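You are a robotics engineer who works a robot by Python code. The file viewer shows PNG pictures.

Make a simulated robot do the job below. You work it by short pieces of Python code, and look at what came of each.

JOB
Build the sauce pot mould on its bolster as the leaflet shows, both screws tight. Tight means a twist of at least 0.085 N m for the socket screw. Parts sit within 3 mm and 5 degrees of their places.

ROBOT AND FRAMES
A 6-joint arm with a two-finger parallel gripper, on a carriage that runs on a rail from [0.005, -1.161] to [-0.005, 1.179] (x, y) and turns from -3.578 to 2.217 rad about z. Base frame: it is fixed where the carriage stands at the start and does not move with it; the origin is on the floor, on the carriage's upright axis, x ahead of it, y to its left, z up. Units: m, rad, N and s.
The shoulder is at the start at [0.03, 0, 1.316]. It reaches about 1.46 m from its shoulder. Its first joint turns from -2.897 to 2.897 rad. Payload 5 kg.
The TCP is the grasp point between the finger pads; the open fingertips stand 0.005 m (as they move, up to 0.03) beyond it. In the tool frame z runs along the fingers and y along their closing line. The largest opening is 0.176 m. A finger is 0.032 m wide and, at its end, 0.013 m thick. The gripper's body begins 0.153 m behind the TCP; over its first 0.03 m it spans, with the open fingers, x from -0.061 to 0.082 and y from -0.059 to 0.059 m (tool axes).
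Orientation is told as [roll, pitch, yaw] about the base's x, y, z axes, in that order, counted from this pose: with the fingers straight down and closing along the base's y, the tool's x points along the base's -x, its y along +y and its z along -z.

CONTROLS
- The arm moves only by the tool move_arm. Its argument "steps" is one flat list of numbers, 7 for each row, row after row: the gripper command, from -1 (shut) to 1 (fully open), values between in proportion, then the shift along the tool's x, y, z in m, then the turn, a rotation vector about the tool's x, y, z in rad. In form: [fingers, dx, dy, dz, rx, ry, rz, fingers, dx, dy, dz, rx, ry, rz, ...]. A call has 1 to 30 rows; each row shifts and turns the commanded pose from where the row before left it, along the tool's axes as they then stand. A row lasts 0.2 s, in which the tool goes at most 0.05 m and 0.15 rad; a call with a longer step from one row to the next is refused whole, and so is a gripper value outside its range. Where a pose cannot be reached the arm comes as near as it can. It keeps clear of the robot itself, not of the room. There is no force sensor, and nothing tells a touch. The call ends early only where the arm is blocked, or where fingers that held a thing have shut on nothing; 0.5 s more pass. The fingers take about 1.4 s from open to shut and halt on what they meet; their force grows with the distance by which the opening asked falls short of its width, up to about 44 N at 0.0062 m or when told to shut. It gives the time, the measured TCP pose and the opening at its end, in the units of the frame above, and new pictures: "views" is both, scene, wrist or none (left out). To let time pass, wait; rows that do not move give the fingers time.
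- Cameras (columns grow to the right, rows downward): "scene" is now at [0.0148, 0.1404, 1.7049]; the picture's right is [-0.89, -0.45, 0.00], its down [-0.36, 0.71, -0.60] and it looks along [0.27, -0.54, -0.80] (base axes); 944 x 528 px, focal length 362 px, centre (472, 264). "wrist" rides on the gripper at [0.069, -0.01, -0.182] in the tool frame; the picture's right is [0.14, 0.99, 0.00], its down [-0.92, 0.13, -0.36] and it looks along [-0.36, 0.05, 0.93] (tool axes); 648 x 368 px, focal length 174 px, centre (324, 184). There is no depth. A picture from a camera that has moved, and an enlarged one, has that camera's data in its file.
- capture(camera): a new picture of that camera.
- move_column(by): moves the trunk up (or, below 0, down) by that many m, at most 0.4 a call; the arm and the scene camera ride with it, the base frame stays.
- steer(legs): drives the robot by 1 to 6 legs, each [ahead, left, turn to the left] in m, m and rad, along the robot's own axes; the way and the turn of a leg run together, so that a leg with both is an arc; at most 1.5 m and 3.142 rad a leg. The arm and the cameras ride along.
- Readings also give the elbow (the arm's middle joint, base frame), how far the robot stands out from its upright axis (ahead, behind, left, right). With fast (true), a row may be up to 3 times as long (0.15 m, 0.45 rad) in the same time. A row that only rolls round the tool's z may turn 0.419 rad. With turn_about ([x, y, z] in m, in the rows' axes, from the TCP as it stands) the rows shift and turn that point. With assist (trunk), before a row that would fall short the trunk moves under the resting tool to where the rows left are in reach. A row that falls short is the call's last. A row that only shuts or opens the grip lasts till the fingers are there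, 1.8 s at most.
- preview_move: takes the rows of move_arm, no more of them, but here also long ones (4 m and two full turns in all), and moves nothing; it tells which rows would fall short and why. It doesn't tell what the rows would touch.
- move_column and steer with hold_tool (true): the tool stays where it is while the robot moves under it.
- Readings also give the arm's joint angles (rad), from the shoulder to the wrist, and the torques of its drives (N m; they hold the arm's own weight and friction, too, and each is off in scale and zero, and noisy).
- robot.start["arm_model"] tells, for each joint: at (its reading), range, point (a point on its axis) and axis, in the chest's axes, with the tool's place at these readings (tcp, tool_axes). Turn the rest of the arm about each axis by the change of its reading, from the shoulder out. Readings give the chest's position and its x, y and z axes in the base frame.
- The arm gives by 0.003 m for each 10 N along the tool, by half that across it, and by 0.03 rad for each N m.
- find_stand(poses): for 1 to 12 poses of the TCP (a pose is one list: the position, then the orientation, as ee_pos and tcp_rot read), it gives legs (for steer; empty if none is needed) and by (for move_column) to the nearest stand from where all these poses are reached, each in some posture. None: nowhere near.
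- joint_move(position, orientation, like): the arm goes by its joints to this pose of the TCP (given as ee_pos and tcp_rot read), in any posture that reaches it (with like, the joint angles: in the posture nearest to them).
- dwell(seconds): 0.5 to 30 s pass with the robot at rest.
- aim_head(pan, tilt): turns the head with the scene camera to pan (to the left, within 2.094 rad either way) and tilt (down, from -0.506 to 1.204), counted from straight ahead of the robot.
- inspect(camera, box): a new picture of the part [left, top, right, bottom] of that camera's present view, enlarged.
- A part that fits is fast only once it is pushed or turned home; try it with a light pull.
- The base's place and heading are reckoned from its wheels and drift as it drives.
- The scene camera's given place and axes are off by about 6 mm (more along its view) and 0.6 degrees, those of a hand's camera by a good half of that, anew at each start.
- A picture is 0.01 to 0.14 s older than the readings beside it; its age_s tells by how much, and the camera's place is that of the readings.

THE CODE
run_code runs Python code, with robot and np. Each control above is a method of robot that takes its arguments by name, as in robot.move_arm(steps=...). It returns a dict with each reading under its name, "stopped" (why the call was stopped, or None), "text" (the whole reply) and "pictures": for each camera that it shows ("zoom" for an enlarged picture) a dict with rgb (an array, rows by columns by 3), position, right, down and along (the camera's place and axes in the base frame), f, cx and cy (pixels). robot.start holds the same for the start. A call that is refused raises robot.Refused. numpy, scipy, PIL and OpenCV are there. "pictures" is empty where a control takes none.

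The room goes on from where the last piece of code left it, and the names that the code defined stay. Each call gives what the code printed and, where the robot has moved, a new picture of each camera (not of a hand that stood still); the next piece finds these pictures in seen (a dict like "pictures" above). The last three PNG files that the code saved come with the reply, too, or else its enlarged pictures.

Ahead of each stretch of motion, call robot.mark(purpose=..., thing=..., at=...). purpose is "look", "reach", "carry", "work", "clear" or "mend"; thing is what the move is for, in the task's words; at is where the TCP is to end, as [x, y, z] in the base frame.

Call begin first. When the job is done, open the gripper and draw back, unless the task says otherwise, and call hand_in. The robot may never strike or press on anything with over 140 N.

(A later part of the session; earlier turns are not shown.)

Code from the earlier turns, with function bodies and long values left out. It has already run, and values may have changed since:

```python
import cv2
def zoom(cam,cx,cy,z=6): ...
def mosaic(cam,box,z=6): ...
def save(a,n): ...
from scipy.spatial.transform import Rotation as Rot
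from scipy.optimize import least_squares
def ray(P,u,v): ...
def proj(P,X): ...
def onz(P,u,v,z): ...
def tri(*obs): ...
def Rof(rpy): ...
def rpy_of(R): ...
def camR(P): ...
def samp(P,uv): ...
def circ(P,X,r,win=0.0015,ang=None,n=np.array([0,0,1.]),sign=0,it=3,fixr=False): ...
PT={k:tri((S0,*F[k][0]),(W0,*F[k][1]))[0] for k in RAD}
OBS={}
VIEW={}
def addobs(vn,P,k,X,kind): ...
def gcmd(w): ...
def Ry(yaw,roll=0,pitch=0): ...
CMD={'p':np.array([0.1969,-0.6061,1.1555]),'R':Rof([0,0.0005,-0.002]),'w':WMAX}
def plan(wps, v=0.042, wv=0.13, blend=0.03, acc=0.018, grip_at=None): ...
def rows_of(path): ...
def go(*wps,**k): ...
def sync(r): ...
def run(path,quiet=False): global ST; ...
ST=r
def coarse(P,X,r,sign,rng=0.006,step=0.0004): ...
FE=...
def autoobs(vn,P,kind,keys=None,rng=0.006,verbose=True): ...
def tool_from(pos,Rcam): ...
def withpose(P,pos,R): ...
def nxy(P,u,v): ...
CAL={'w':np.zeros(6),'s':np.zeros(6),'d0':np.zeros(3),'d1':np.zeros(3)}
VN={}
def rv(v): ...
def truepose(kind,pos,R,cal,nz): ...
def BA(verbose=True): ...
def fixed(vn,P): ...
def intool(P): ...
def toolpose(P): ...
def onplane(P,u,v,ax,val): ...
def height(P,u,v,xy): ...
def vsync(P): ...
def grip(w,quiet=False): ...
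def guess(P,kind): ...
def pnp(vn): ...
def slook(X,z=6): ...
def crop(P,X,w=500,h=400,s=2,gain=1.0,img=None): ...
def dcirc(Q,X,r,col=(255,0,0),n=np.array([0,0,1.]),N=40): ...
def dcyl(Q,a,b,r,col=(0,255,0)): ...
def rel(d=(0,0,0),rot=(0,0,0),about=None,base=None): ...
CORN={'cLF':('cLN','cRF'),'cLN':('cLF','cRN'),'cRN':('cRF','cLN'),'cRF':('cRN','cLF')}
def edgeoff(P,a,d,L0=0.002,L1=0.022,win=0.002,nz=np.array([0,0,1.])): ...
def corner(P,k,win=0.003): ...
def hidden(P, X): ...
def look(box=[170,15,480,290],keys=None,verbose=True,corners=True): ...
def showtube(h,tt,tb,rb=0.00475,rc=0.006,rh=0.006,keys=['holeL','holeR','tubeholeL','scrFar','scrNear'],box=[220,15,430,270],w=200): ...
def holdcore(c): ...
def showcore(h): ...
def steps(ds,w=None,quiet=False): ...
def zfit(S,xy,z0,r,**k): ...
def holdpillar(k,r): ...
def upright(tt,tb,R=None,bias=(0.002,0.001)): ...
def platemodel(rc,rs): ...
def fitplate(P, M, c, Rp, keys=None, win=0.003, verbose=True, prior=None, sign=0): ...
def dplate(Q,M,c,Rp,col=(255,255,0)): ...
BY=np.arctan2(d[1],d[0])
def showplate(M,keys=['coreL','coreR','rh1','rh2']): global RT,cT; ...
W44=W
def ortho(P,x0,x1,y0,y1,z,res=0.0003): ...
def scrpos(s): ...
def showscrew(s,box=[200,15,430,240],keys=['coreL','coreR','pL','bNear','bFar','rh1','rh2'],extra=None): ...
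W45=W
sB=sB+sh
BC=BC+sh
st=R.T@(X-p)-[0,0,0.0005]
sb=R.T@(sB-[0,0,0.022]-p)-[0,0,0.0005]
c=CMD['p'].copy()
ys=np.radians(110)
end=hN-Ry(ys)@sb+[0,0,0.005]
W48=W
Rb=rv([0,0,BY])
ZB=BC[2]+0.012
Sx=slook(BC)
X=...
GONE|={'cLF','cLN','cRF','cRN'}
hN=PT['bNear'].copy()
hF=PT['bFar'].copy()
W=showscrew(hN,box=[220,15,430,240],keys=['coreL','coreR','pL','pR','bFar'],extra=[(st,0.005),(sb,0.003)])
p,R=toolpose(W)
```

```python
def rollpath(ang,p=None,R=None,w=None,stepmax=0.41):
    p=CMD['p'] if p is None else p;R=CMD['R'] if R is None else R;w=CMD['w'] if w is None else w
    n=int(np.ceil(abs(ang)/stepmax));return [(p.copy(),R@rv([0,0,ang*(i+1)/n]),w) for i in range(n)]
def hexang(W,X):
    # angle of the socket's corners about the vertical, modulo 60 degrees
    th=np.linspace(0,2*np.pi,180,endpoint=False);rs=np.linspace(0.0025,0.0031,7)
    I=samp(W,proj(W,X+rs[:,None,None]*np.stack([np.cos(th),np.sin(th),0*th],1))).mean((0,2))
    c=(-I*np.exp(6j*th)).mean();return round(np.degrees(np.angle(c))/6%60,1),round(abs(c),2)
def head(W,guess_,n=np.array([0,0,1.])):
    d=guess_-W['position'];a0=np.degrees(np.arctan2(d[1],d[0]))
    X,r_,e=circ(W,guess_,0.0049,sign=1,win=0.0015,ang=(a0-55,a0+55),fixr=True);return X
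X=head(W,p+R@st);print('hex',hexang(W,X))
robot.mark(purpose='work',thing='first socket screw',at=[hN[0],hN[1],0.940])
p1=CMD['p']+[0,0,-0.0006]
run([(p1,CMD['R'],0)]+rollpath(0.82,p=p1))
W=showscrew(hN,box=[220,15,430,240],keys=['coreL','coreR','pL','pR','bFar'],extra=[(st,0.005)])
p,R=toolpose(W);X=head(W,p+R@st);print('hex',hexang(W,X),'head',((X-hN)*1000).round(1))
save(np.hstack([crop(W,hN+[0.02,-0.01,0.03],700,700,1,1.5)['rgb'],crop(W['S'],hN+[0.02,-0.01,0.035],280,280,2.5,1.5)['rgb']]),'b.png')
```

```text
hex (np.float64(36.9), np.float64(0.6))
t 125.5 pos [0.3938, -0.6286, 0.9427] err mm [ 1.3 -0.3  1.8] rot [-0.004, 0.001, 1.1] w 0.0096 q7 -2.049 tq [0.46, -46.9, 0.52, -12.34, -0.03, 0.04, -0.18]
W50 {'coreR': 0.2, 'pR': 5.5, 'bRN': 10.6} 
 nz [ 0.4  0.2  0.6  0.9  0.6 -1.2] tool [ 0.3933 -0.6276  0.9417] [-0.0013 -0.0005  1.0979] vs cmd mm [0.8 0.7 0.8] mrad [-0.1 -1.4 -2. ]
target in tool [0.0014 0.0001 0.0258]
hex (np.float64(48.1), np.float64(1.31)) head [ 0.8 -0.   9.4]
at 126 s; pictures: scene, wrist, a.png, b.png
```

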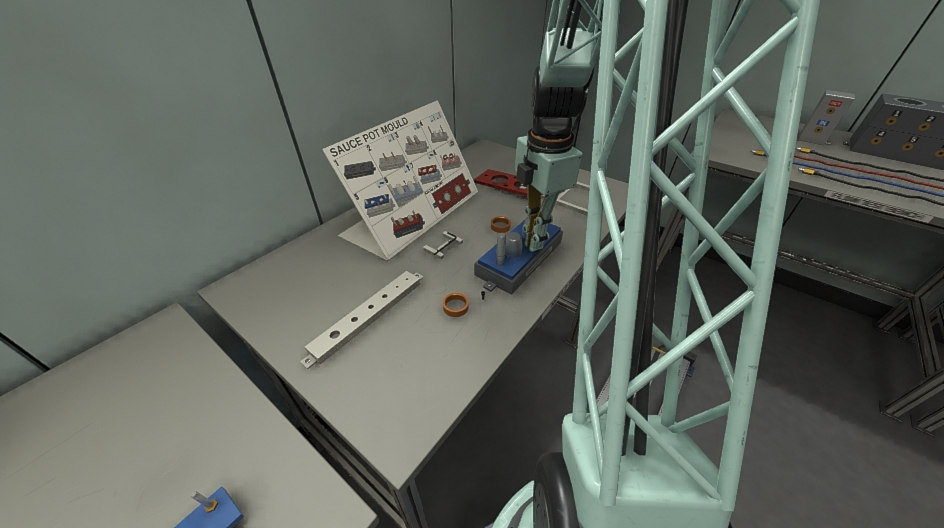

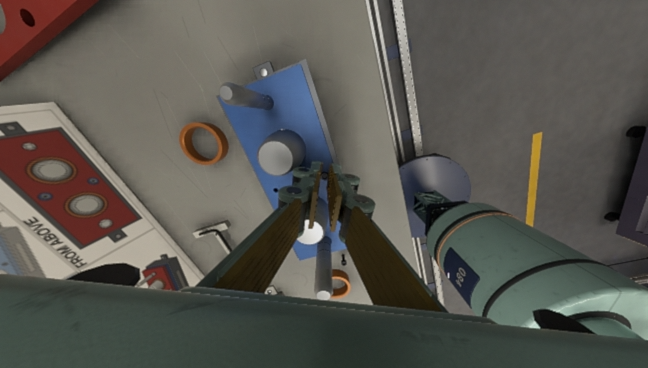

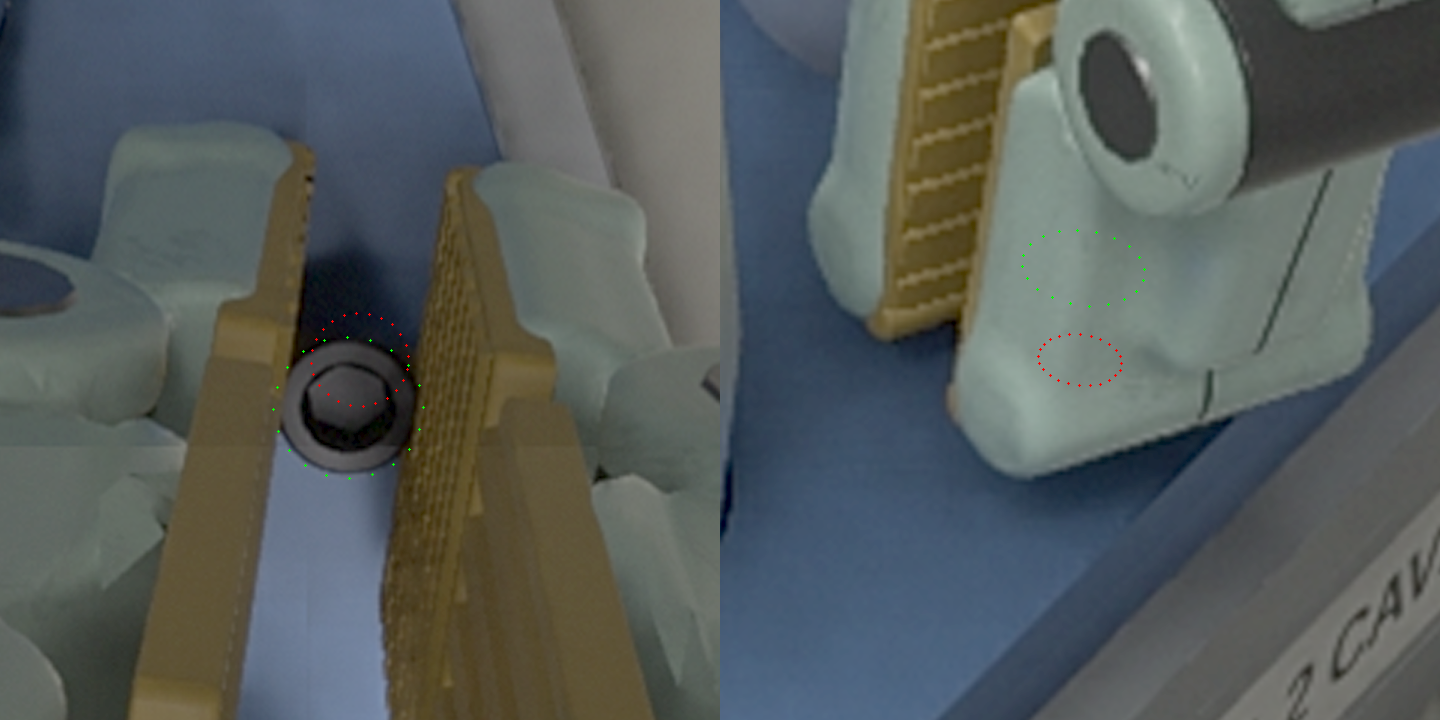

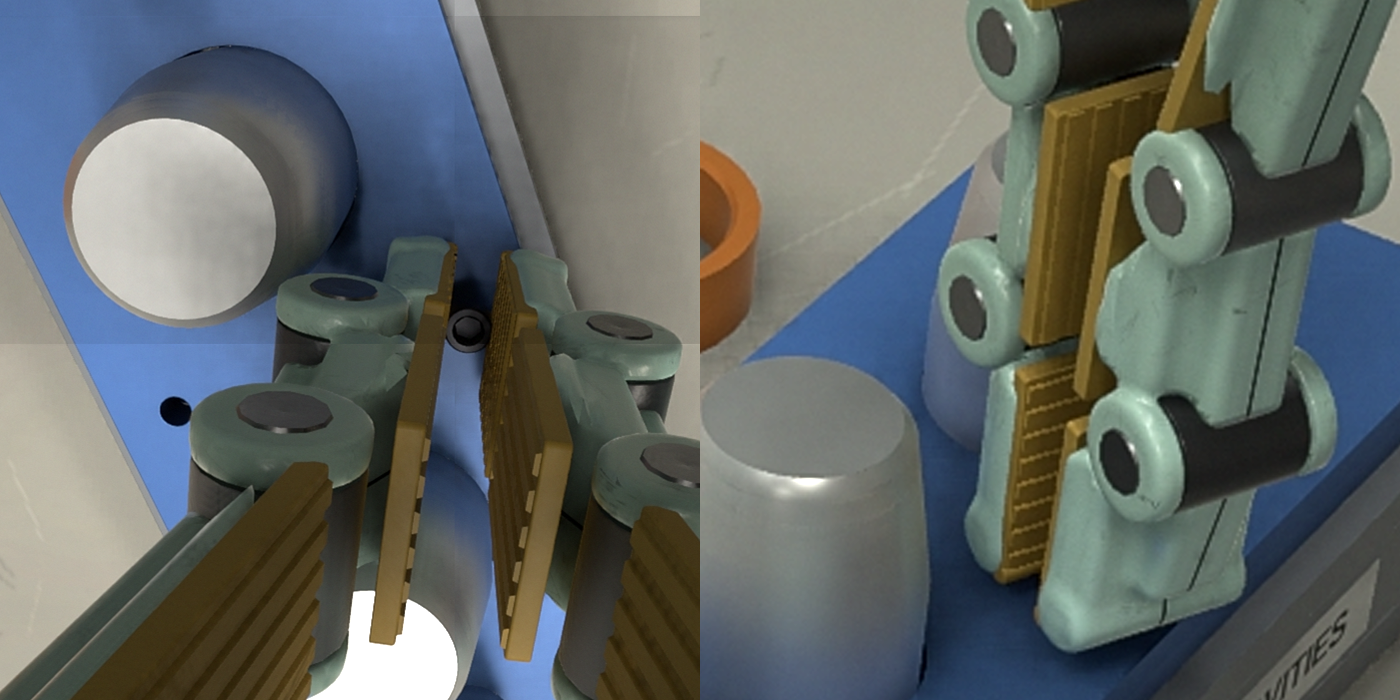

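```python
run(rollpath(4.92))
def screwstate(hole,box=[220,15,430,240]):
    W=showscrew(hole,box=box,keys=['coreL','coreR','pL','pR','bFar','bNear'],extra=[(st,0.005)])
    p,R=toolpose(W);X=head(W,p+R@st);print('hex',hexang(W,X),'head',((X-hole)*1000).round(1),'in tool',R.T@(X-p));W['head']=X;return W
GONE.add('bNear')
W=screwstate(hN)
```

```text
t 129.1 pos [0.3938, -0.6295, 0.9419] err mm [ 1.3 -1.2  1. ] rot [-0.006, 0.007, 2.466] w 0.0093 q7 2.857 tq [-0.74, -46.46, 0.54, -14.59, -0.31, 0.01, -0.15]
W51 {'coreR': 0.6, 'bRN': 7.5, 'bRF': 8.9} 
 nz [ 0.5  0.9  1.1  1.  -2.3  1.7] tool [ 0.393  -0.6282  0.9423] [-0.0052  0.0059  2.4661] vs cmd mm [0.6 0.1 1.4] mrad [ 0.4 -7.8  3.1]
target in tool [-0.0002  0.0008  0.0264]
hex (np.float64(6.1), np.float64(0.04)) head [ 1.8  0.4 10. ] in tool [ 0.001  -0.0007  0.0164]
at 129 s; pictures: scene, wrist, a.png
```

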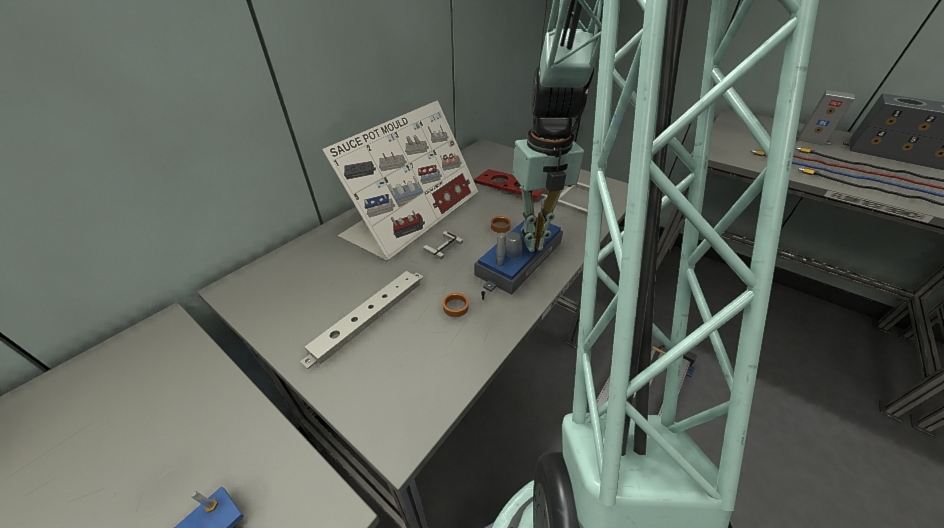

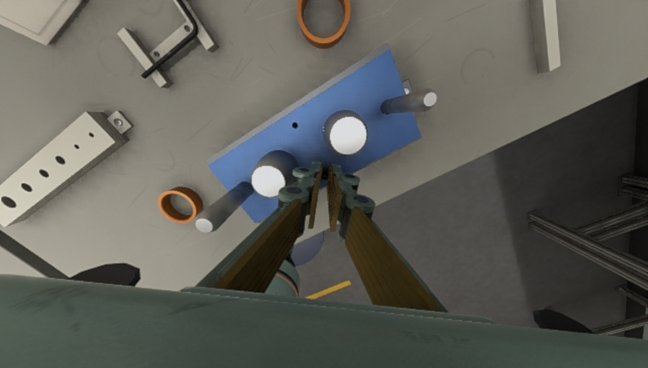

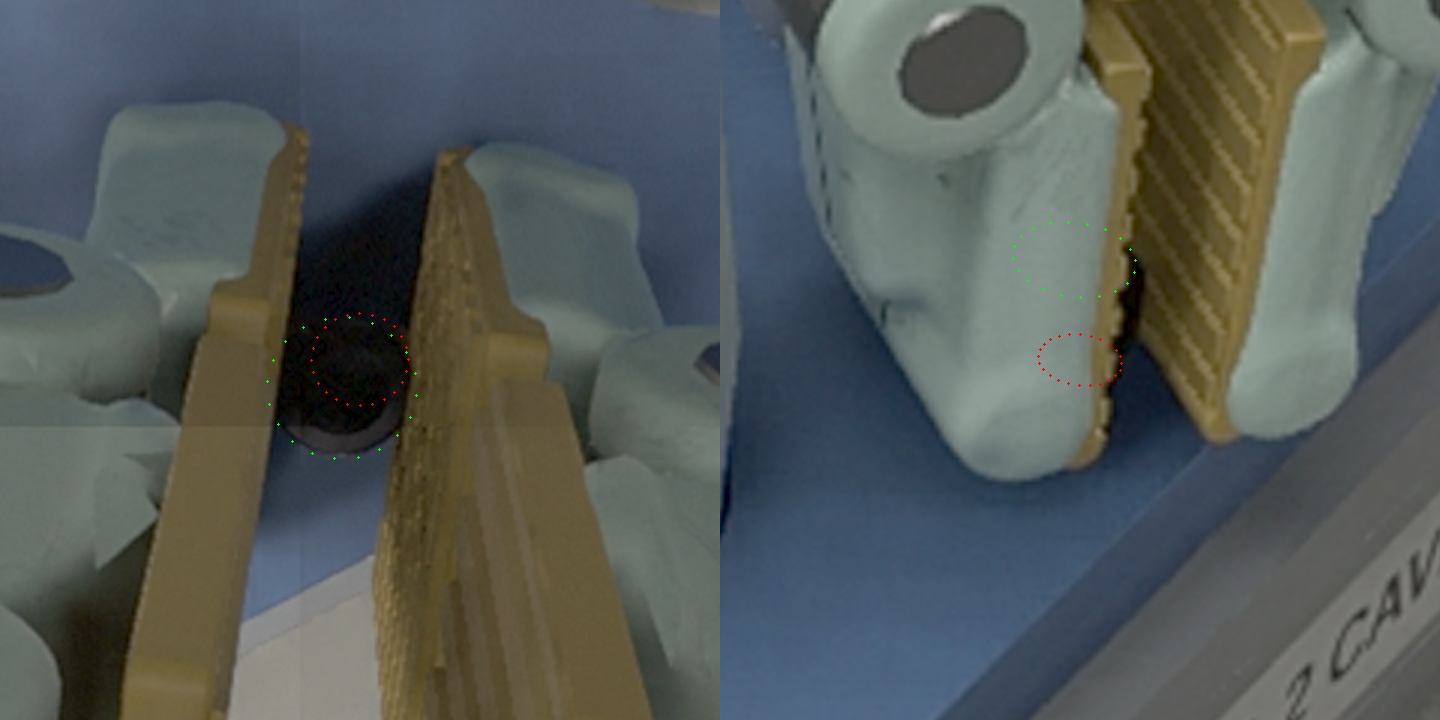

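```python
W=look(box=[60,15,480,240],keys=['coreL','coreR','pL','pR','bFar','rh1','rh2'],corners=False)
Q=crop(W,hN+[0.04,0,0],1700,1200,0.8,1.2)
for k in ['coreL','coreR','pL','pR','bFar']:
    dcirc(Q,PT[k],FE[k][0]);X,r_,e=circ(W,PT[k],FE[k][0],sign=FE[k][1],win=0.002);print(k,((X-PT[k])*1000).round(2),round(r_*1000,2),round(e,2),hidden(W,PT[k]))
for k in CORN:
    dcirc(Q,PT[k],0.0005);X,sp,g=corner(W,k,0.0012);print(k,((X-PT[k])*1000).round(2),round(sp*1000,2),round(g,2))
save(Q['rgb'],'a.png')
```

```text
W52 {'coreL': 5.1, 'coreR': 4.9, 'pL': 13.5, 'pR': 17.4, 'bFar': 4.5, 'rh1': 23.5} 
 nz [ 0.1  1.3 -1.4 -0.4  0.2  4.5] tool [ 0.3917 -0.6285  0.9399] [-0.0025  0.0047  2.4689] vs cmd mm [-0.8 -0.2 -1. ] mrad [-1.  -5.3  5.9]
coreL [ 0.68 -0.6   0.  ] 16.02 0.02 False
coreR [-0.73 -0.05  0.  ] 15.96 0.02 False
pL [ 1.7  -1.54  0.  ] 6.97 0.02 False
pR [-1.61  0.55  0.  ] 3.99 0.0 False
bFar [-0.43 -0.74  0.  ] 3.48 0.03 False
cLF [-0.19 -0.33  0.  ] 0.52 0.08
cLN [ 1.06 -0.06  0.  ] 0.5 0.07
cRN [0.83 1.24 0.  ] 0.07 1.75
cRF [-0.25 -0.12  0.  ] 0.3 0.18
bLF [ 1.46 -1.07  0.  ] 0.1 1.66
bLN [-0.29 -0.    0.  ] 0.4 1.61
bRN [-1.67  1.01  0.  ] 0.1 1.88
bRF [-0.05 -0.36  0.  ] 0.5 0.13
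at 129 s; pictures: a.png
```

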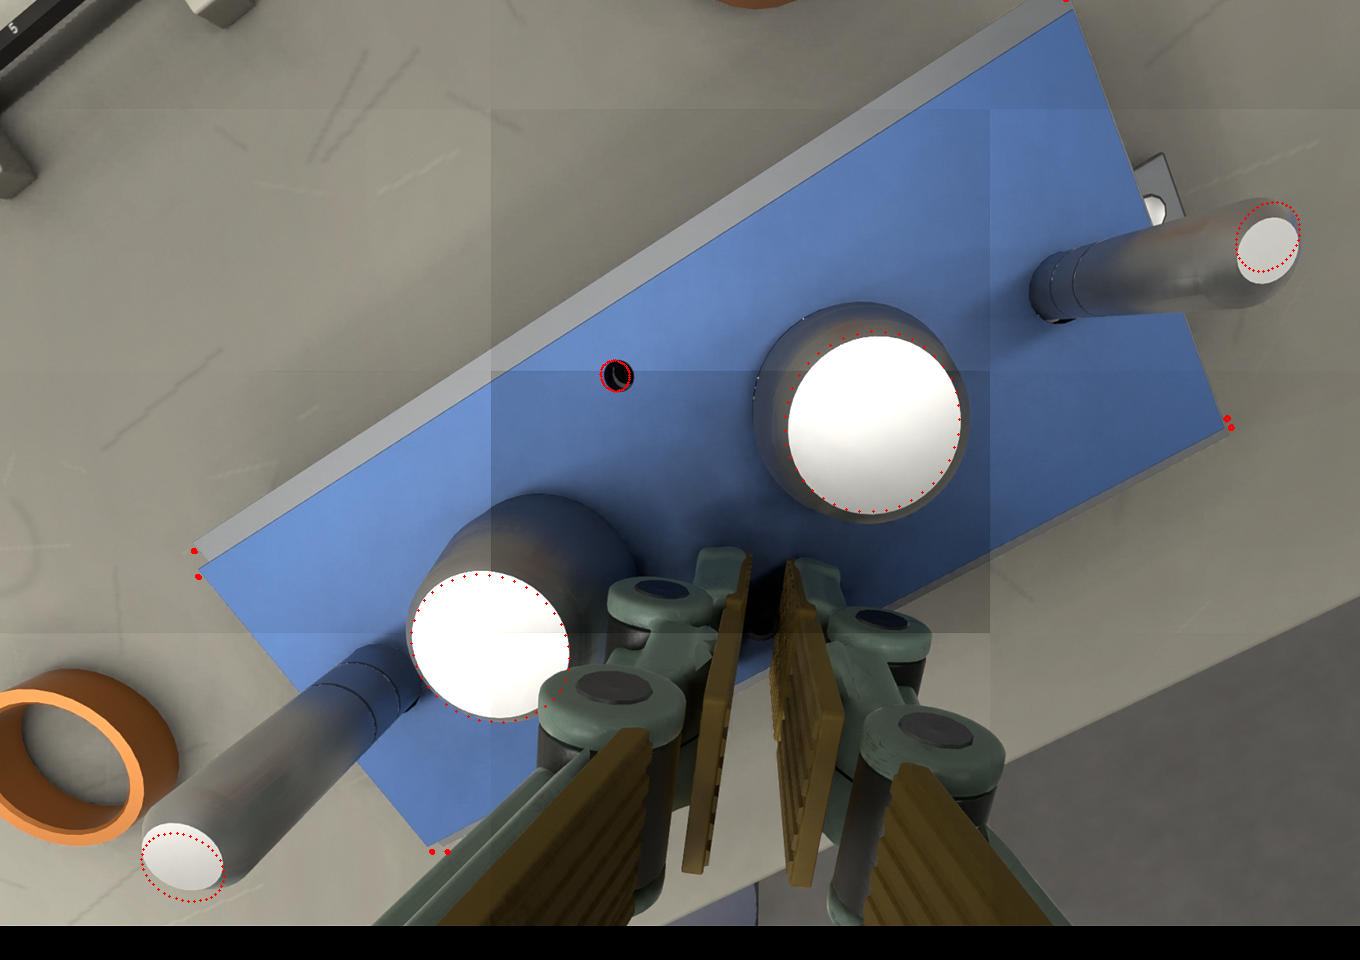

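```python
def pnp(vn):
    kind,pos,R=VIEW[vn];kk=list(OBS[vn]);X=np.array([PT[k] for k in kk]);O=np.array([OBS[vn][k] for k in kk])
    sg=np.array([2.0 if k in('pL','pR') else 0.6 for k in kk])[:,None]
    p0,_=tool_from(*truepose(kind,pos,R,CAL,np.zeros(6)))
    def err(nz):
        p,Q=truepose(kind,pos,R,CAL,nz);c=(X-p)@Q;return (c[:,:2]/c[:,2:]-O)*1047
    def pri(nz):
        p1,_=tool_from(*truepose(kind,pos,R,CAL,nz));return np.r_[(p1-p0)/0.0012,nz[3:]/[0.003,0.003,0.02]]
    def res(nz):
        e=(err(nz)/sg).ravel();return np.r_[np.sign(e)*np.sqrt(4*np.log1p(e*e/4)),pri(nz)]
    x=least_squares(lambda nz:np.r_[(err(nz)/sg).ravel()/4,pri(nz)],np.zeros(6),x_scale=1e-3,loss='soft_l1').x
    x=least_squares(res,x,x_scale=1e-3).x;VN[vn]=x
    e=np.linalg.norm(err(x),axis=1)
    for k,a in zip(kk,e):
        if a>5: OBS[vn].pop(k)
    return {k:round(float(a),1) for k,a in zip(kk,e)}
def screwstate(hole,box=[120,15,530,240]):
    W=showscrew(hole,box=box,keys=['coreL','coreR','pL','pR','bFar','bNear','rh1'],extra=[(st,0.005)])
    p,R=toolpose(W);X=head(W,p+R@st);print('hex',hexang(W,X),'head',((X-hole)*1000).round(1),'in tool',R.T@(X-p));W['head']=X;return W
W=screwstate(hN)
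def avgzoom(W,X,n=12,z=18):
    base=robot.capture(camera='wrist')['pictures']['wrist'];u,v=proj(withpose(base,W['position'],camR(W)),X)
    ps=[zoom('wrist',u,v,z) for i in range(n)];P=withpose(ps[0],W['position'],camR(W))
    a=np.mean([q['rgb'].astype(float) for q in ps],0);P['rgb']=np.clip(255*(a/255)**0.5*1.3,0,255).astype(np.uint8);return P
Z=avgzoom(W,W['head']);save(Z['rgb'],'b.png');print(hexang(Z,W['head']))
```

```text
W53 {'coreL': 0.3, 'coreR': 0.5, 'pL': 2.9, 'pR': 1.8, 'bFar': 1.0, 'bLF': 0.9, 'bRN': 0.4, 'bRF': 1.2} 
 nz [ 1.   2.  -0.5 -1.   0.5 21.1] tool [ 0.3919 -0.629   0.9408] [-0.0019  0.0048  2.4855] vs cmd mm [-0.6 -0.7 -0.1] mrad [-1.5 -5.  22.5]
target in tool [ 0.0003 -0.0006  0.0249]
hex (np.float64(20.8), np.float64(0.16)) head [ 0.6 -0.4  8.5] in tool [ 0.001  -0.0007  0.0164]
(np.float64(13.4), np.float64(0.32))
at 129 s; pictures: a.png, b.png
```

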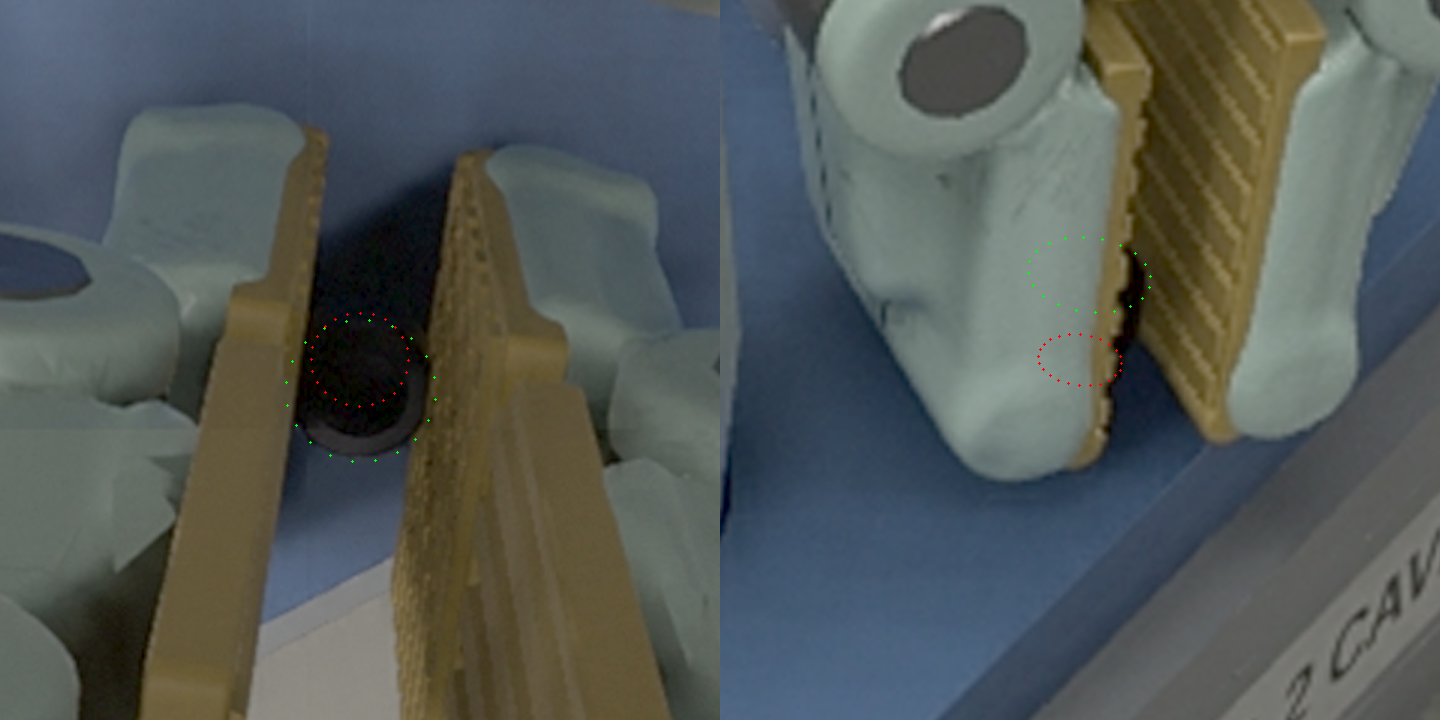

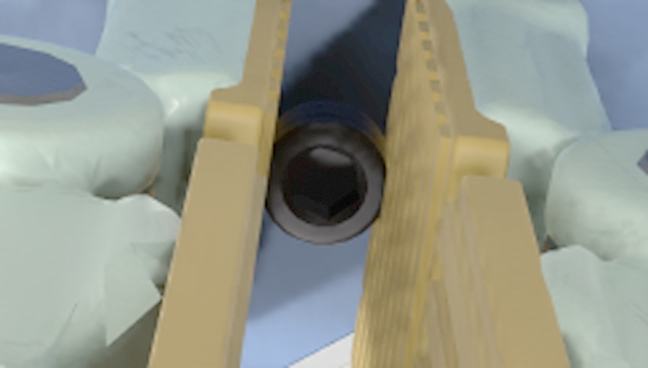

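```python
def rollpath(ang,p=None,R=None,w=None,stepmax=0.415):
    p=CMD['p'] if p is None else p;R=CMD['R'] if R is None else R;w=CMD['w'] if w is None else w
    last=np.sign(ang)*min(0.08,abs(ang)/3);n=int(np.ceil(abs(ang-last)/stepmax))
    return [(p.copy(),R@rv([0,0,a]),w) for a in list((ang-last)*np.arange(1,n+1)/n)+[ang]]
run([(CMD['p'],CMD['R'],0.0145)]+rollpath(-5.78,w=0.0145))
st=np.array([0.001,-0.0006,0.016])
W=screwstate(hN)
print('scene head',zfit(W['S'],PT['scrNear'],hN[2]+0.0083,0.0049,sign=1,ang=(-130,0),fixr=True),hN[2])
```

```text
t 133.9 pos [0.3938, -0.628, 0.9407] err mm [ 1.3  0.3 -0.2] rot [-0.008, -0.003, 1.967] w 0.0144 q7 -2.923 tq [-0.67, -50.08, 0.94, -14.74, -0.2, -0.13, 0.11]
W54 {'coreR': 0.6, 'pR': 1.4, 'bFar': 0.7, 'rh1': 0.4, 'bLF': 0.3, 'bRN': 0.2, 'bRF': 12.1} 
 nz [-1.3  1.1 -1.1 -0.6  0.1  2.1] tool [ 0.3928 -0.628   0.9401] [-0.0052 -0.0026  1.9658] vs cmd mm [ 0.3  0.3 -0.9] mrad [ 4.4 -3.8  5.9]
target in tool [0.0007 0.0006 0.0242]
hex (np.float64(12.8), np.float64(1.05)) head [ 0.6 -0.3  8.2] in tool [0.0012 0.0001 0.016 ]
scene head (np.float64(0.9245), array([0.25, 0.12]), 0.0049, 0.13) 0.9159115879160882
at 134 s; pictures: scene, wrist, a.png
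```

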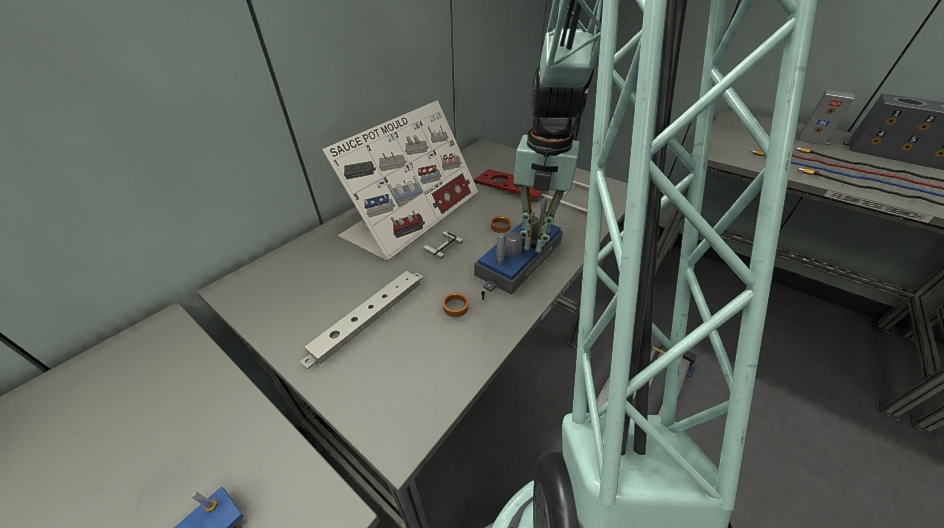

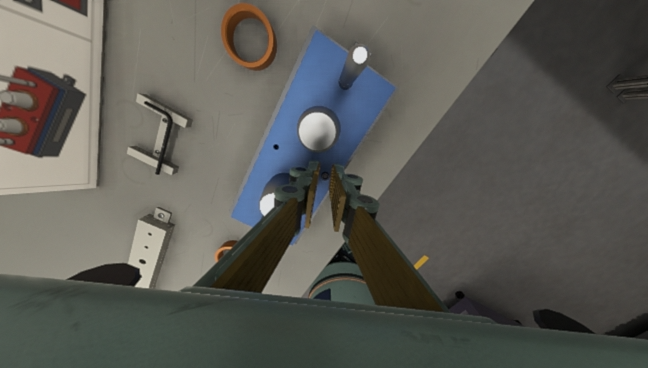

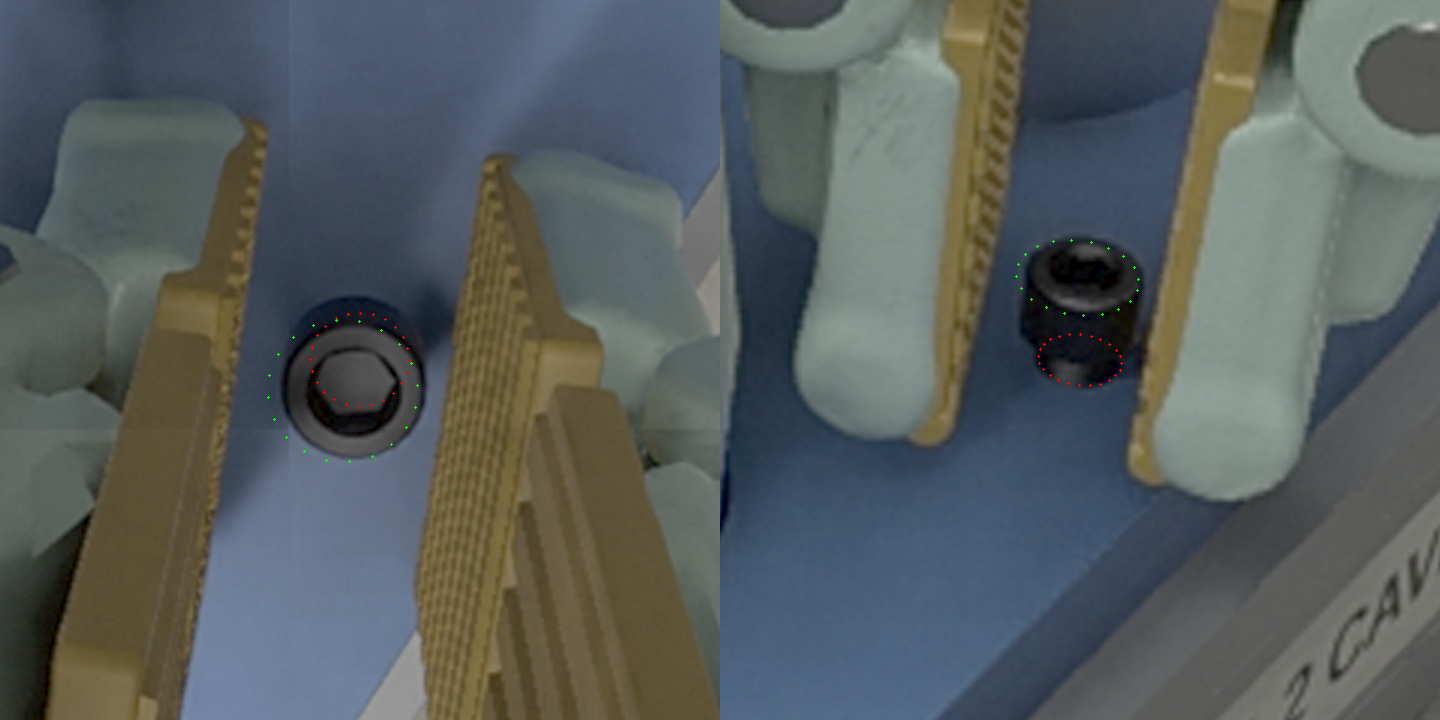

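```python
def stroke(ang=5.84):
    return run([(CMD['p'].copy(),CMD['R'].copy(),0.0)]+rollpath(ang,w=0.0))
def back(ang=5.84):
    return run([(CMD['p'].copy(),CMD['R'].copy(),0.0145)]+rollpath(-ang,w=0.0145))
stroke();back()
st=np.array([0.001,0.0,0.0168])
W=screwstate(hN)
print('scene head',zfit(W['S'],PT['scrNear'],hN[2]+0.0077,0.0049,sign=1,ang=(-130,0),fixr=True),hN[2],'expected hex',(12.8-334.6)%60)
```

```text
t 138.9 pos [0.3924, -0.6285, 0.9395] err mm [-0.1 -0.2 -1.4] rot [-0.002, 0.0, 2.401] w 0.0097 q7 2.936 tq [-0.63, -51.54, 0.99, -16.06, 0.27, -0.04, -0.19]
t 143.9 pos [0.3951, -0.629, 0.9393] err mm [ 2.6 -0.7 -1.6] rot [-0.005, 0.0, 1.962] w 0.0147 q7 -2.918 tq [-0.73, -50.89, 1.73, -14.52, 0.04, -0.1, 0.24]
W55 {'coreR': 0.6, 'pR': 1.6, 'bFar': 0.8, 'rh1': 0.4, 'bLF': 0.4, 'bRN': 0.1, 'bRF': 11.7} 
 nz [-1.1  0.4  0.  -1.5 -1.   0.7] tool [ 0.3922 -0.6283  0.9397] [-0.0046 -0.      1.9603] vs cmd mm [-0.3 -0.  -1.2] mrad [ 1.8 -4.3  0.4]
target in tool [ 0.0005 -0.0001  0.0238]
hex (np.float64(33.5), np.float64(1.06)) head [ 0.6 -0.2  7. ] in tool [ 0.0009 -0.0005  0.0168]
scene head (np.float64(0.9237), array([0.02, 0.01]), 0.0049, 0.09) 0.9159115879160882 expected hex 38.19999999999999
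at 144 s; pictures: scene, wrist, a.png
```

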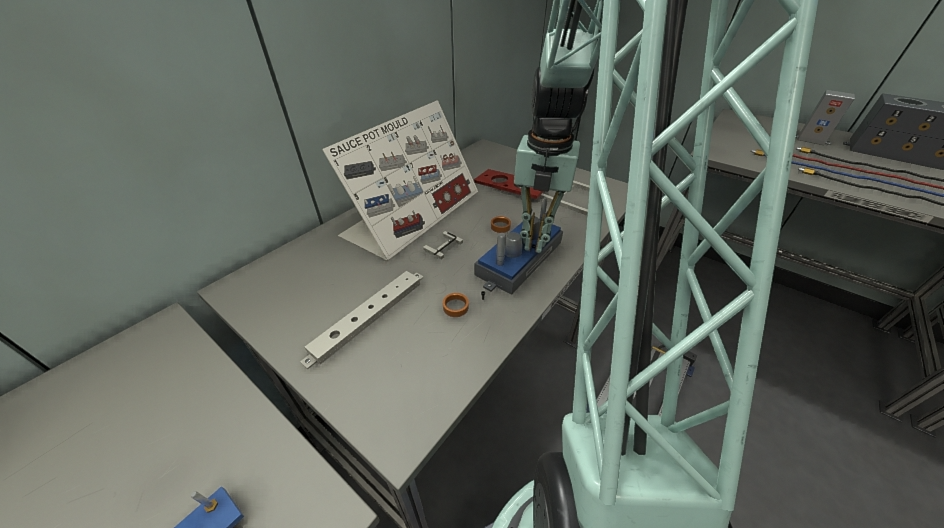

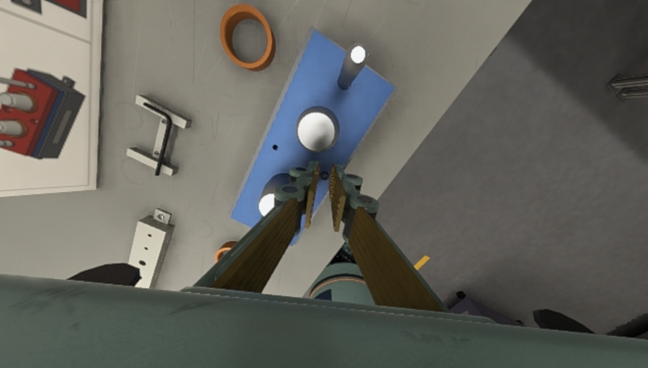

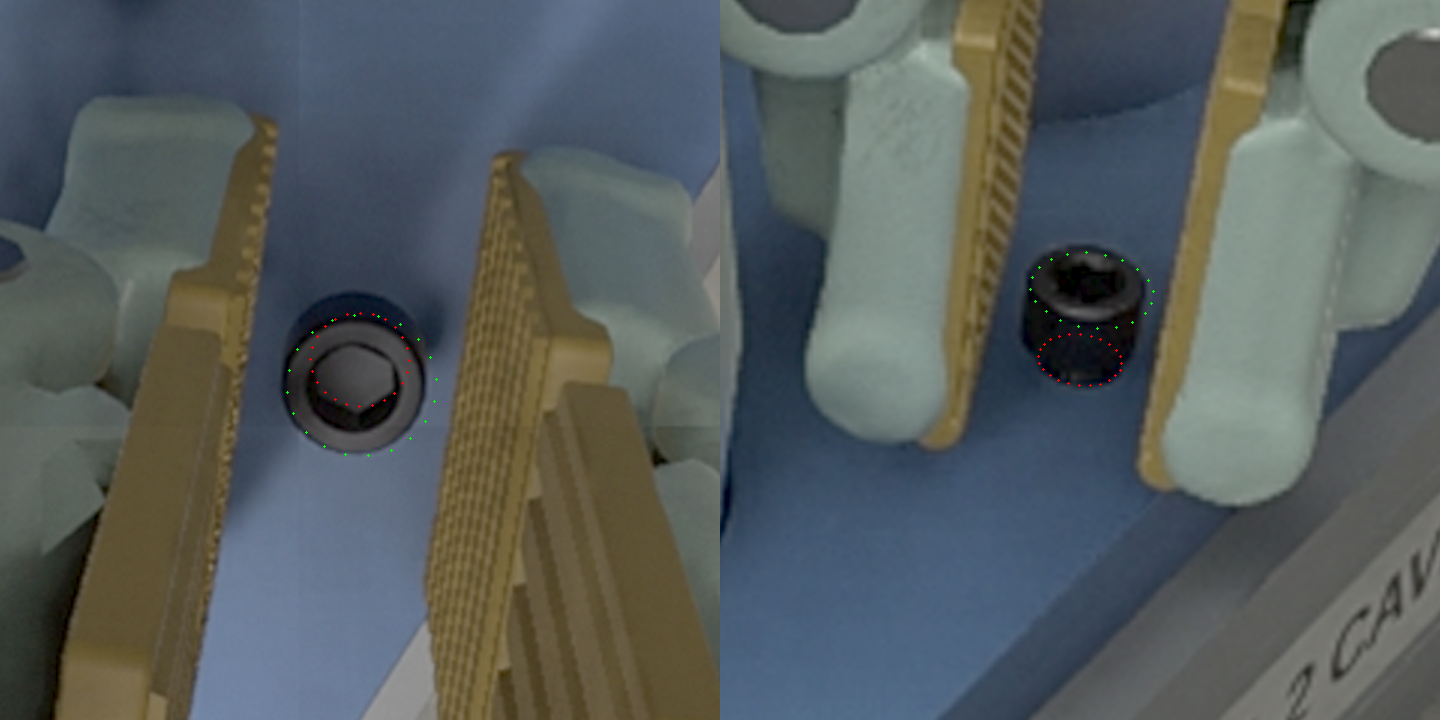

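```python
def stroke(ang=5.84,dz=0):
    p=CMD['p']+[0,0,dz]
    return run(([(p,CMD['R'].copy(),CMD['w'])] if dz else [])+[(p,CMD['R'].copy(),0.0)]+rollpath(ang,p=p,w=0.0))
stroke(dz=0.001);back()
st=np.array([0.001,-0.0004,0.0178])
W=screwstate(hN)
print('scene head',zfit(W['S'],PT['scrNear'],hN[2]+0.0069,0.0049,sign=1,ang=(-130,0),fixr=True),hN[2],'expected hex',(33.5-334.6)%60)
```

```text
t 149.1 pos [0.3946, -0.6287, 0.9388] err mm [ 2.1 -0.4 -3.1] rot [0.003, 0.004, 2.403] w 0.0098 q7 2.937 tq [-2.7, -54.02, 0.64, -15.83, 0.92, -0.22, 0.01]
t 153.9 pos [0.3938, -0.6294, 0.9421] err mm [ 1.3 -1.1  0.2] rot [-0.002, 0.0, 1.961] w 0.0142 q7 -2.916 tq [0.89, -49.11, 0.32, -12.86, -0.1, -0.13, 0.23]
W56 {'coreR': 0.6, 'pR': 1.3, 'bFar': 0.8, 'rh1': 0.4, 'bLF': 0.3, 'bRN': 0.2, 'bRF': 12.2} 
 nz [ 0.5 -0.8 -0.6 -0.3  0.  -2. ] tool [ 0.3923 -0.628   0.9418] [-0.0034  0.0004  1.9589] vs cmd mm [-0.2  0.3 -0.1] mrad [ 0.9 -3.3 -1. ]
target in tool [0.0008 0.0001 0.0259]
hex (np.float64(2.3), np.float64(1.16)) head [ 0.9 -0.9  8.1] in tool [ 0.0019 -0.0005  0.0178]
scene head (np.float64(0.9227), array([0.07, 0.03]), 0.0049, 0.09) 0.9159115879160882 expected hex 58.89999999999998
at 154 s; pictures: scene, wrist, a.png
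```

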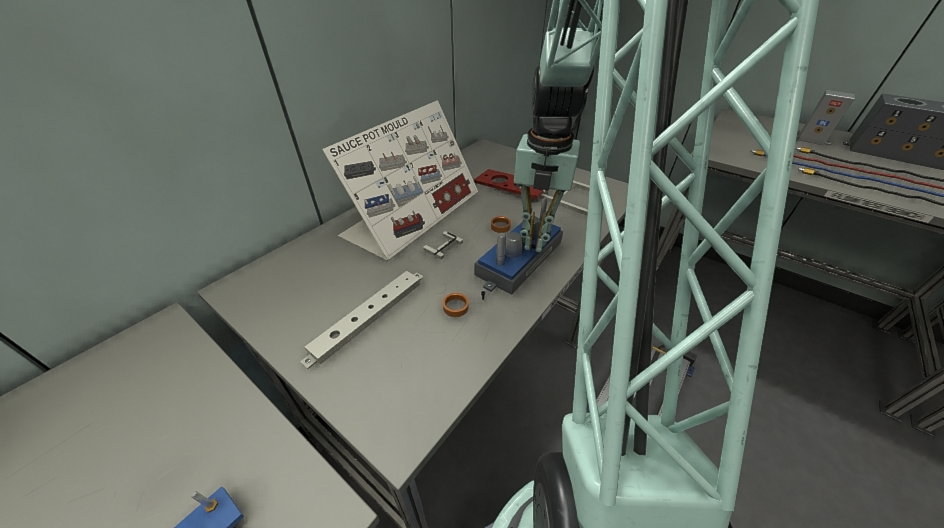

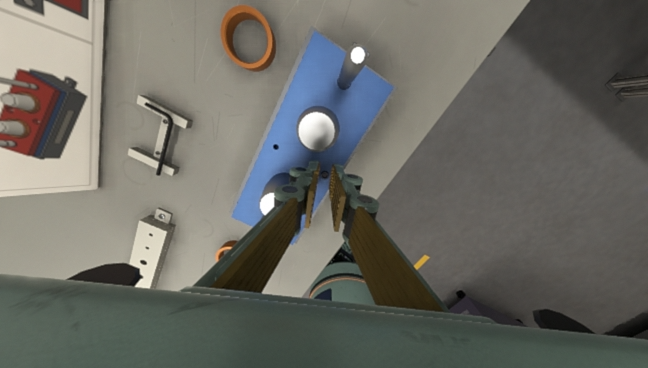

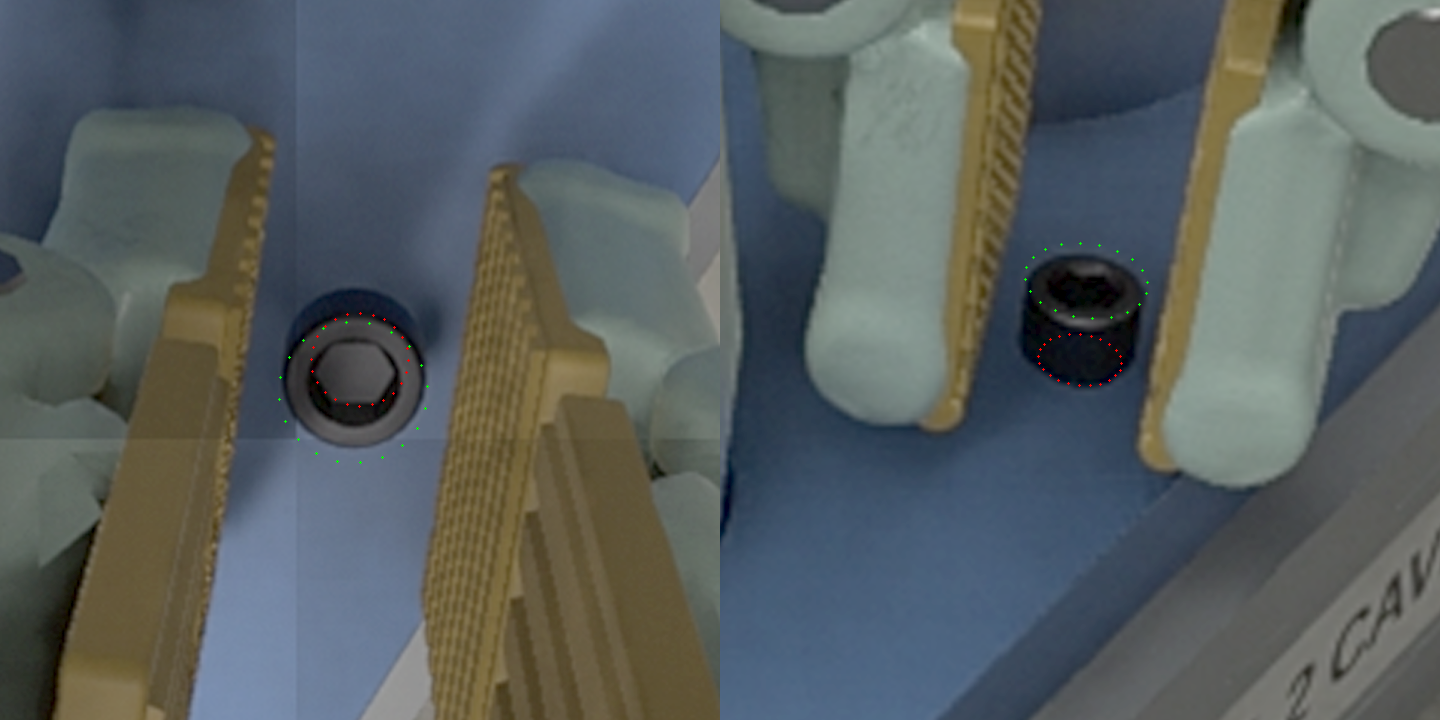

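```python
def hexcheck(hole,thread,z):
    W=look(box=[120,15,530,240],keys=['coreL','coreR','pL','pR','bFar','rh1'],verbose=False);p,R=toolpose(W)
    X=np.r_[thread[:2],hole[2]+z];Z=avgzoom(W,X,n=6);X=head(Z,X);ha,q=hexang(Z,X);yaw=np.degrees(rpy_of(R)[2])
    print('hex',ha,q,'yaw',round(yaw,1),'hex-yaw',round((ha-yaw)%60,1),'tool z',round(p[2],4),'head in tool',R.T@(X-p),'lag mrad',(Rot.from_matrix(R@CMD['R'].T).as_rotvec()*1000).round(1),'read lag',round((ST['tcp_rot'][2]-rpy_of(CMD['R'])[2])*1000,1))
    return Z['rgb'][:,140:508]
stroke(ang=4.2,dz=-0.0008)
ims=[hexcheck(hN,PT['scrNear'],0.0062)]
for a in (0.8,0.8):
    run(rollpath(a));ims.append(hexcheck(hN,PT['scrNear'],0.006))
save(np.hstack(ims),'a.png')
```

```text
t 158.0 pos [0.3932, -0.6309, 0.9395] err mm [ 0.7 -2.6 -1.6] rot [0.003, -0.008, -2.246] w 0.0096 q7 1.311 tq [-2.84, -50.28, 0.14, -11.39, 1.14, 1.18, -0.1]
hex 44.3 1.11 yaw -128.4 hex-yaw 52.7 tool z 0.9401 head in tool [ 0.0013 -0.0006  0.018 ] lag mrad [-6.9 -5.2 -0.8] read lag -5.9
t 159.0 pos [0.3934, -0.6308, 0.9399] err mm [ 0.9 -2.5 -1.2] rot [0.008, 0.004, -3.042] w 0.0088 q7 2.098 tq [0.29, -48.21, 0.56, -15.57, 0.3, 0.22, 0.05]
hex 9.9 1.27 yaw -174.3 hex-yaw 4.2 tool z 0.9406 head in tool [ 0.0009 -0.0007  0.0187] lag mrad [-3.5 -6.8 -2.6] read lag -1.9
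t 160.0 pos [0.3933, -0.6311, 0.94] err mm [ 0.8 -2.8 -1.1] rot [-0.001, 0.005, 2.438] w 0.0088 q7 2.896 tq [-0.23, -49.95, -0.43, -12.48, 0.14, 0.89, -0.03]
hex 16.9 0.97 yaw 140.5 hex-yaw 56.4 tool z 0.9406 head in tool [ 0.0008 -0.0007  0.0186] lag mrad [-3.6 -3.3  8.7] read lag -5.0
at 160 s; pictures: scene, wrist, a.png
```

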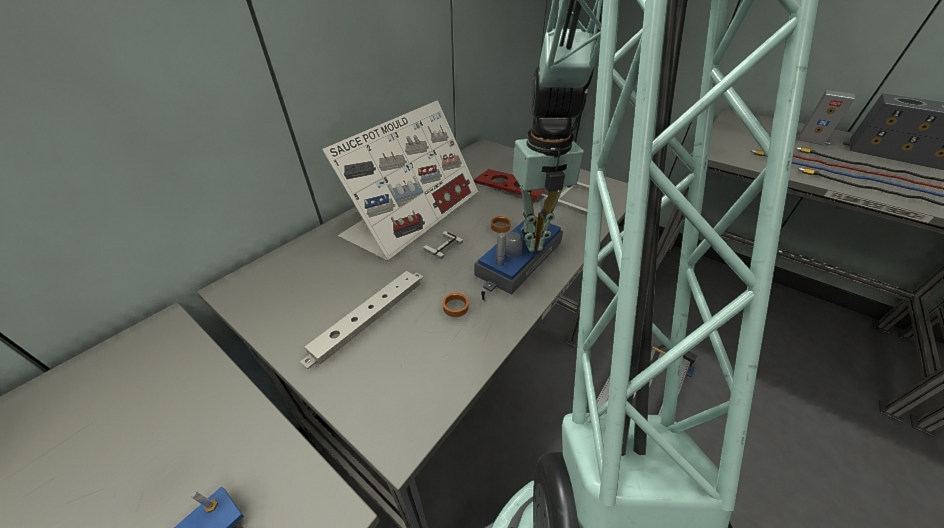

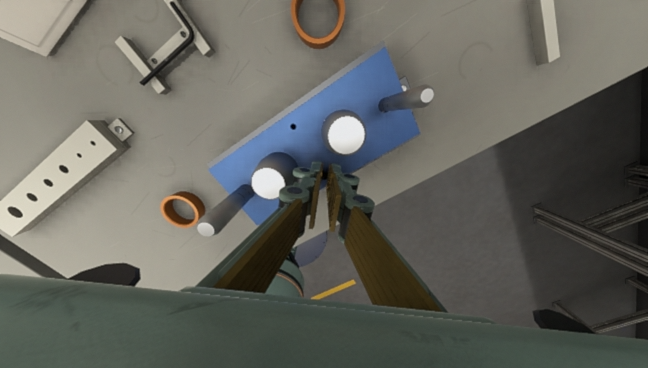

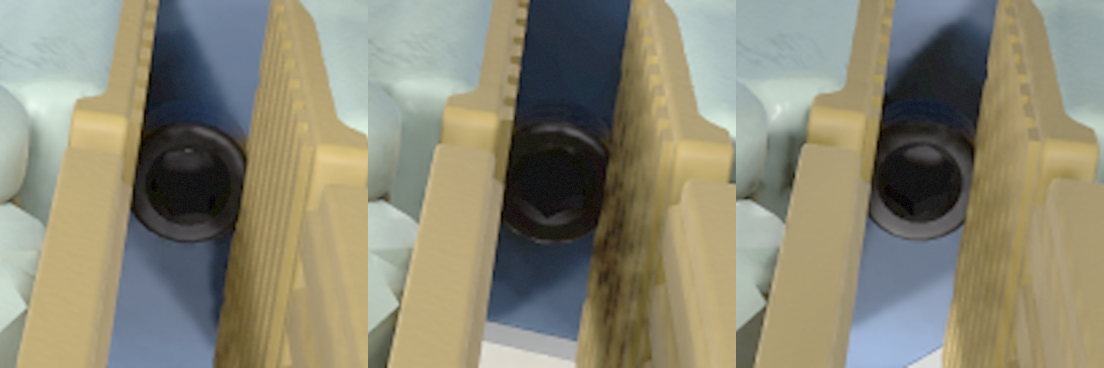

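```python
o=[]
for im in ims:
    a=im[104:264,104:264].astype(float).mean(-1);a=np.clip((a-8)/(70-8),0,1)**0.8*255
    o.append(cv2.resize(a.astype(np.uint8),None,fx=3,fy=3,interpolation=cv2.INTER_CUBIC))
save(np.hstack(o),'a.png')
```

```text
at 160 s; pictures: a.png
```

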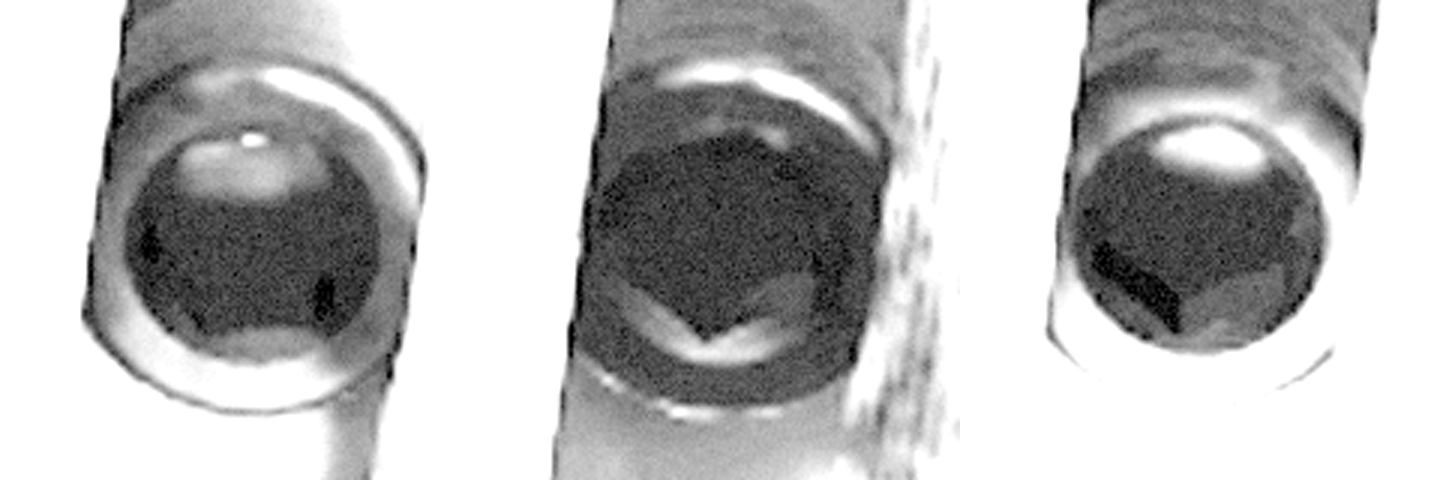

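```python
tq0=ST['joint torques']
steps([(0,0,3),(0,0,6),(0,0,8)])
im=hexcheck(hN,PT['scrNear'],0.006)
print(tq0,ST['joint torques'])
save(np.hstack([ims[-1],im]),'a.png')
```

```text
t 160.7 pos [0.3937, -0.6302, 0.941] err mm [ 1.2 -1.9 -8.1] rot [-0.003, 0.002, 2.441] w 0.0088 q7 2.89 tq [-0.92, -64.47, 1.3, -20.6, -0.1, 0.27, 0.17]
hex 25.4 1.15 yaw 139.9 hex-yaw 5.5 tool z 0.9407 head in tool [ 0.0009 -0.0007  0.0188] lag mrad [-1.5 -3.5 -1.4] read lag -2.0
[-0.23, -49.95, -0.43, -12.48, 0.14, 0.89, -0.03] [-0.92, -64.47, 1.3, -20.6, -0.1, 0.27, 0.17]
at 161 s; pictures: scene, wrist, a.png
```

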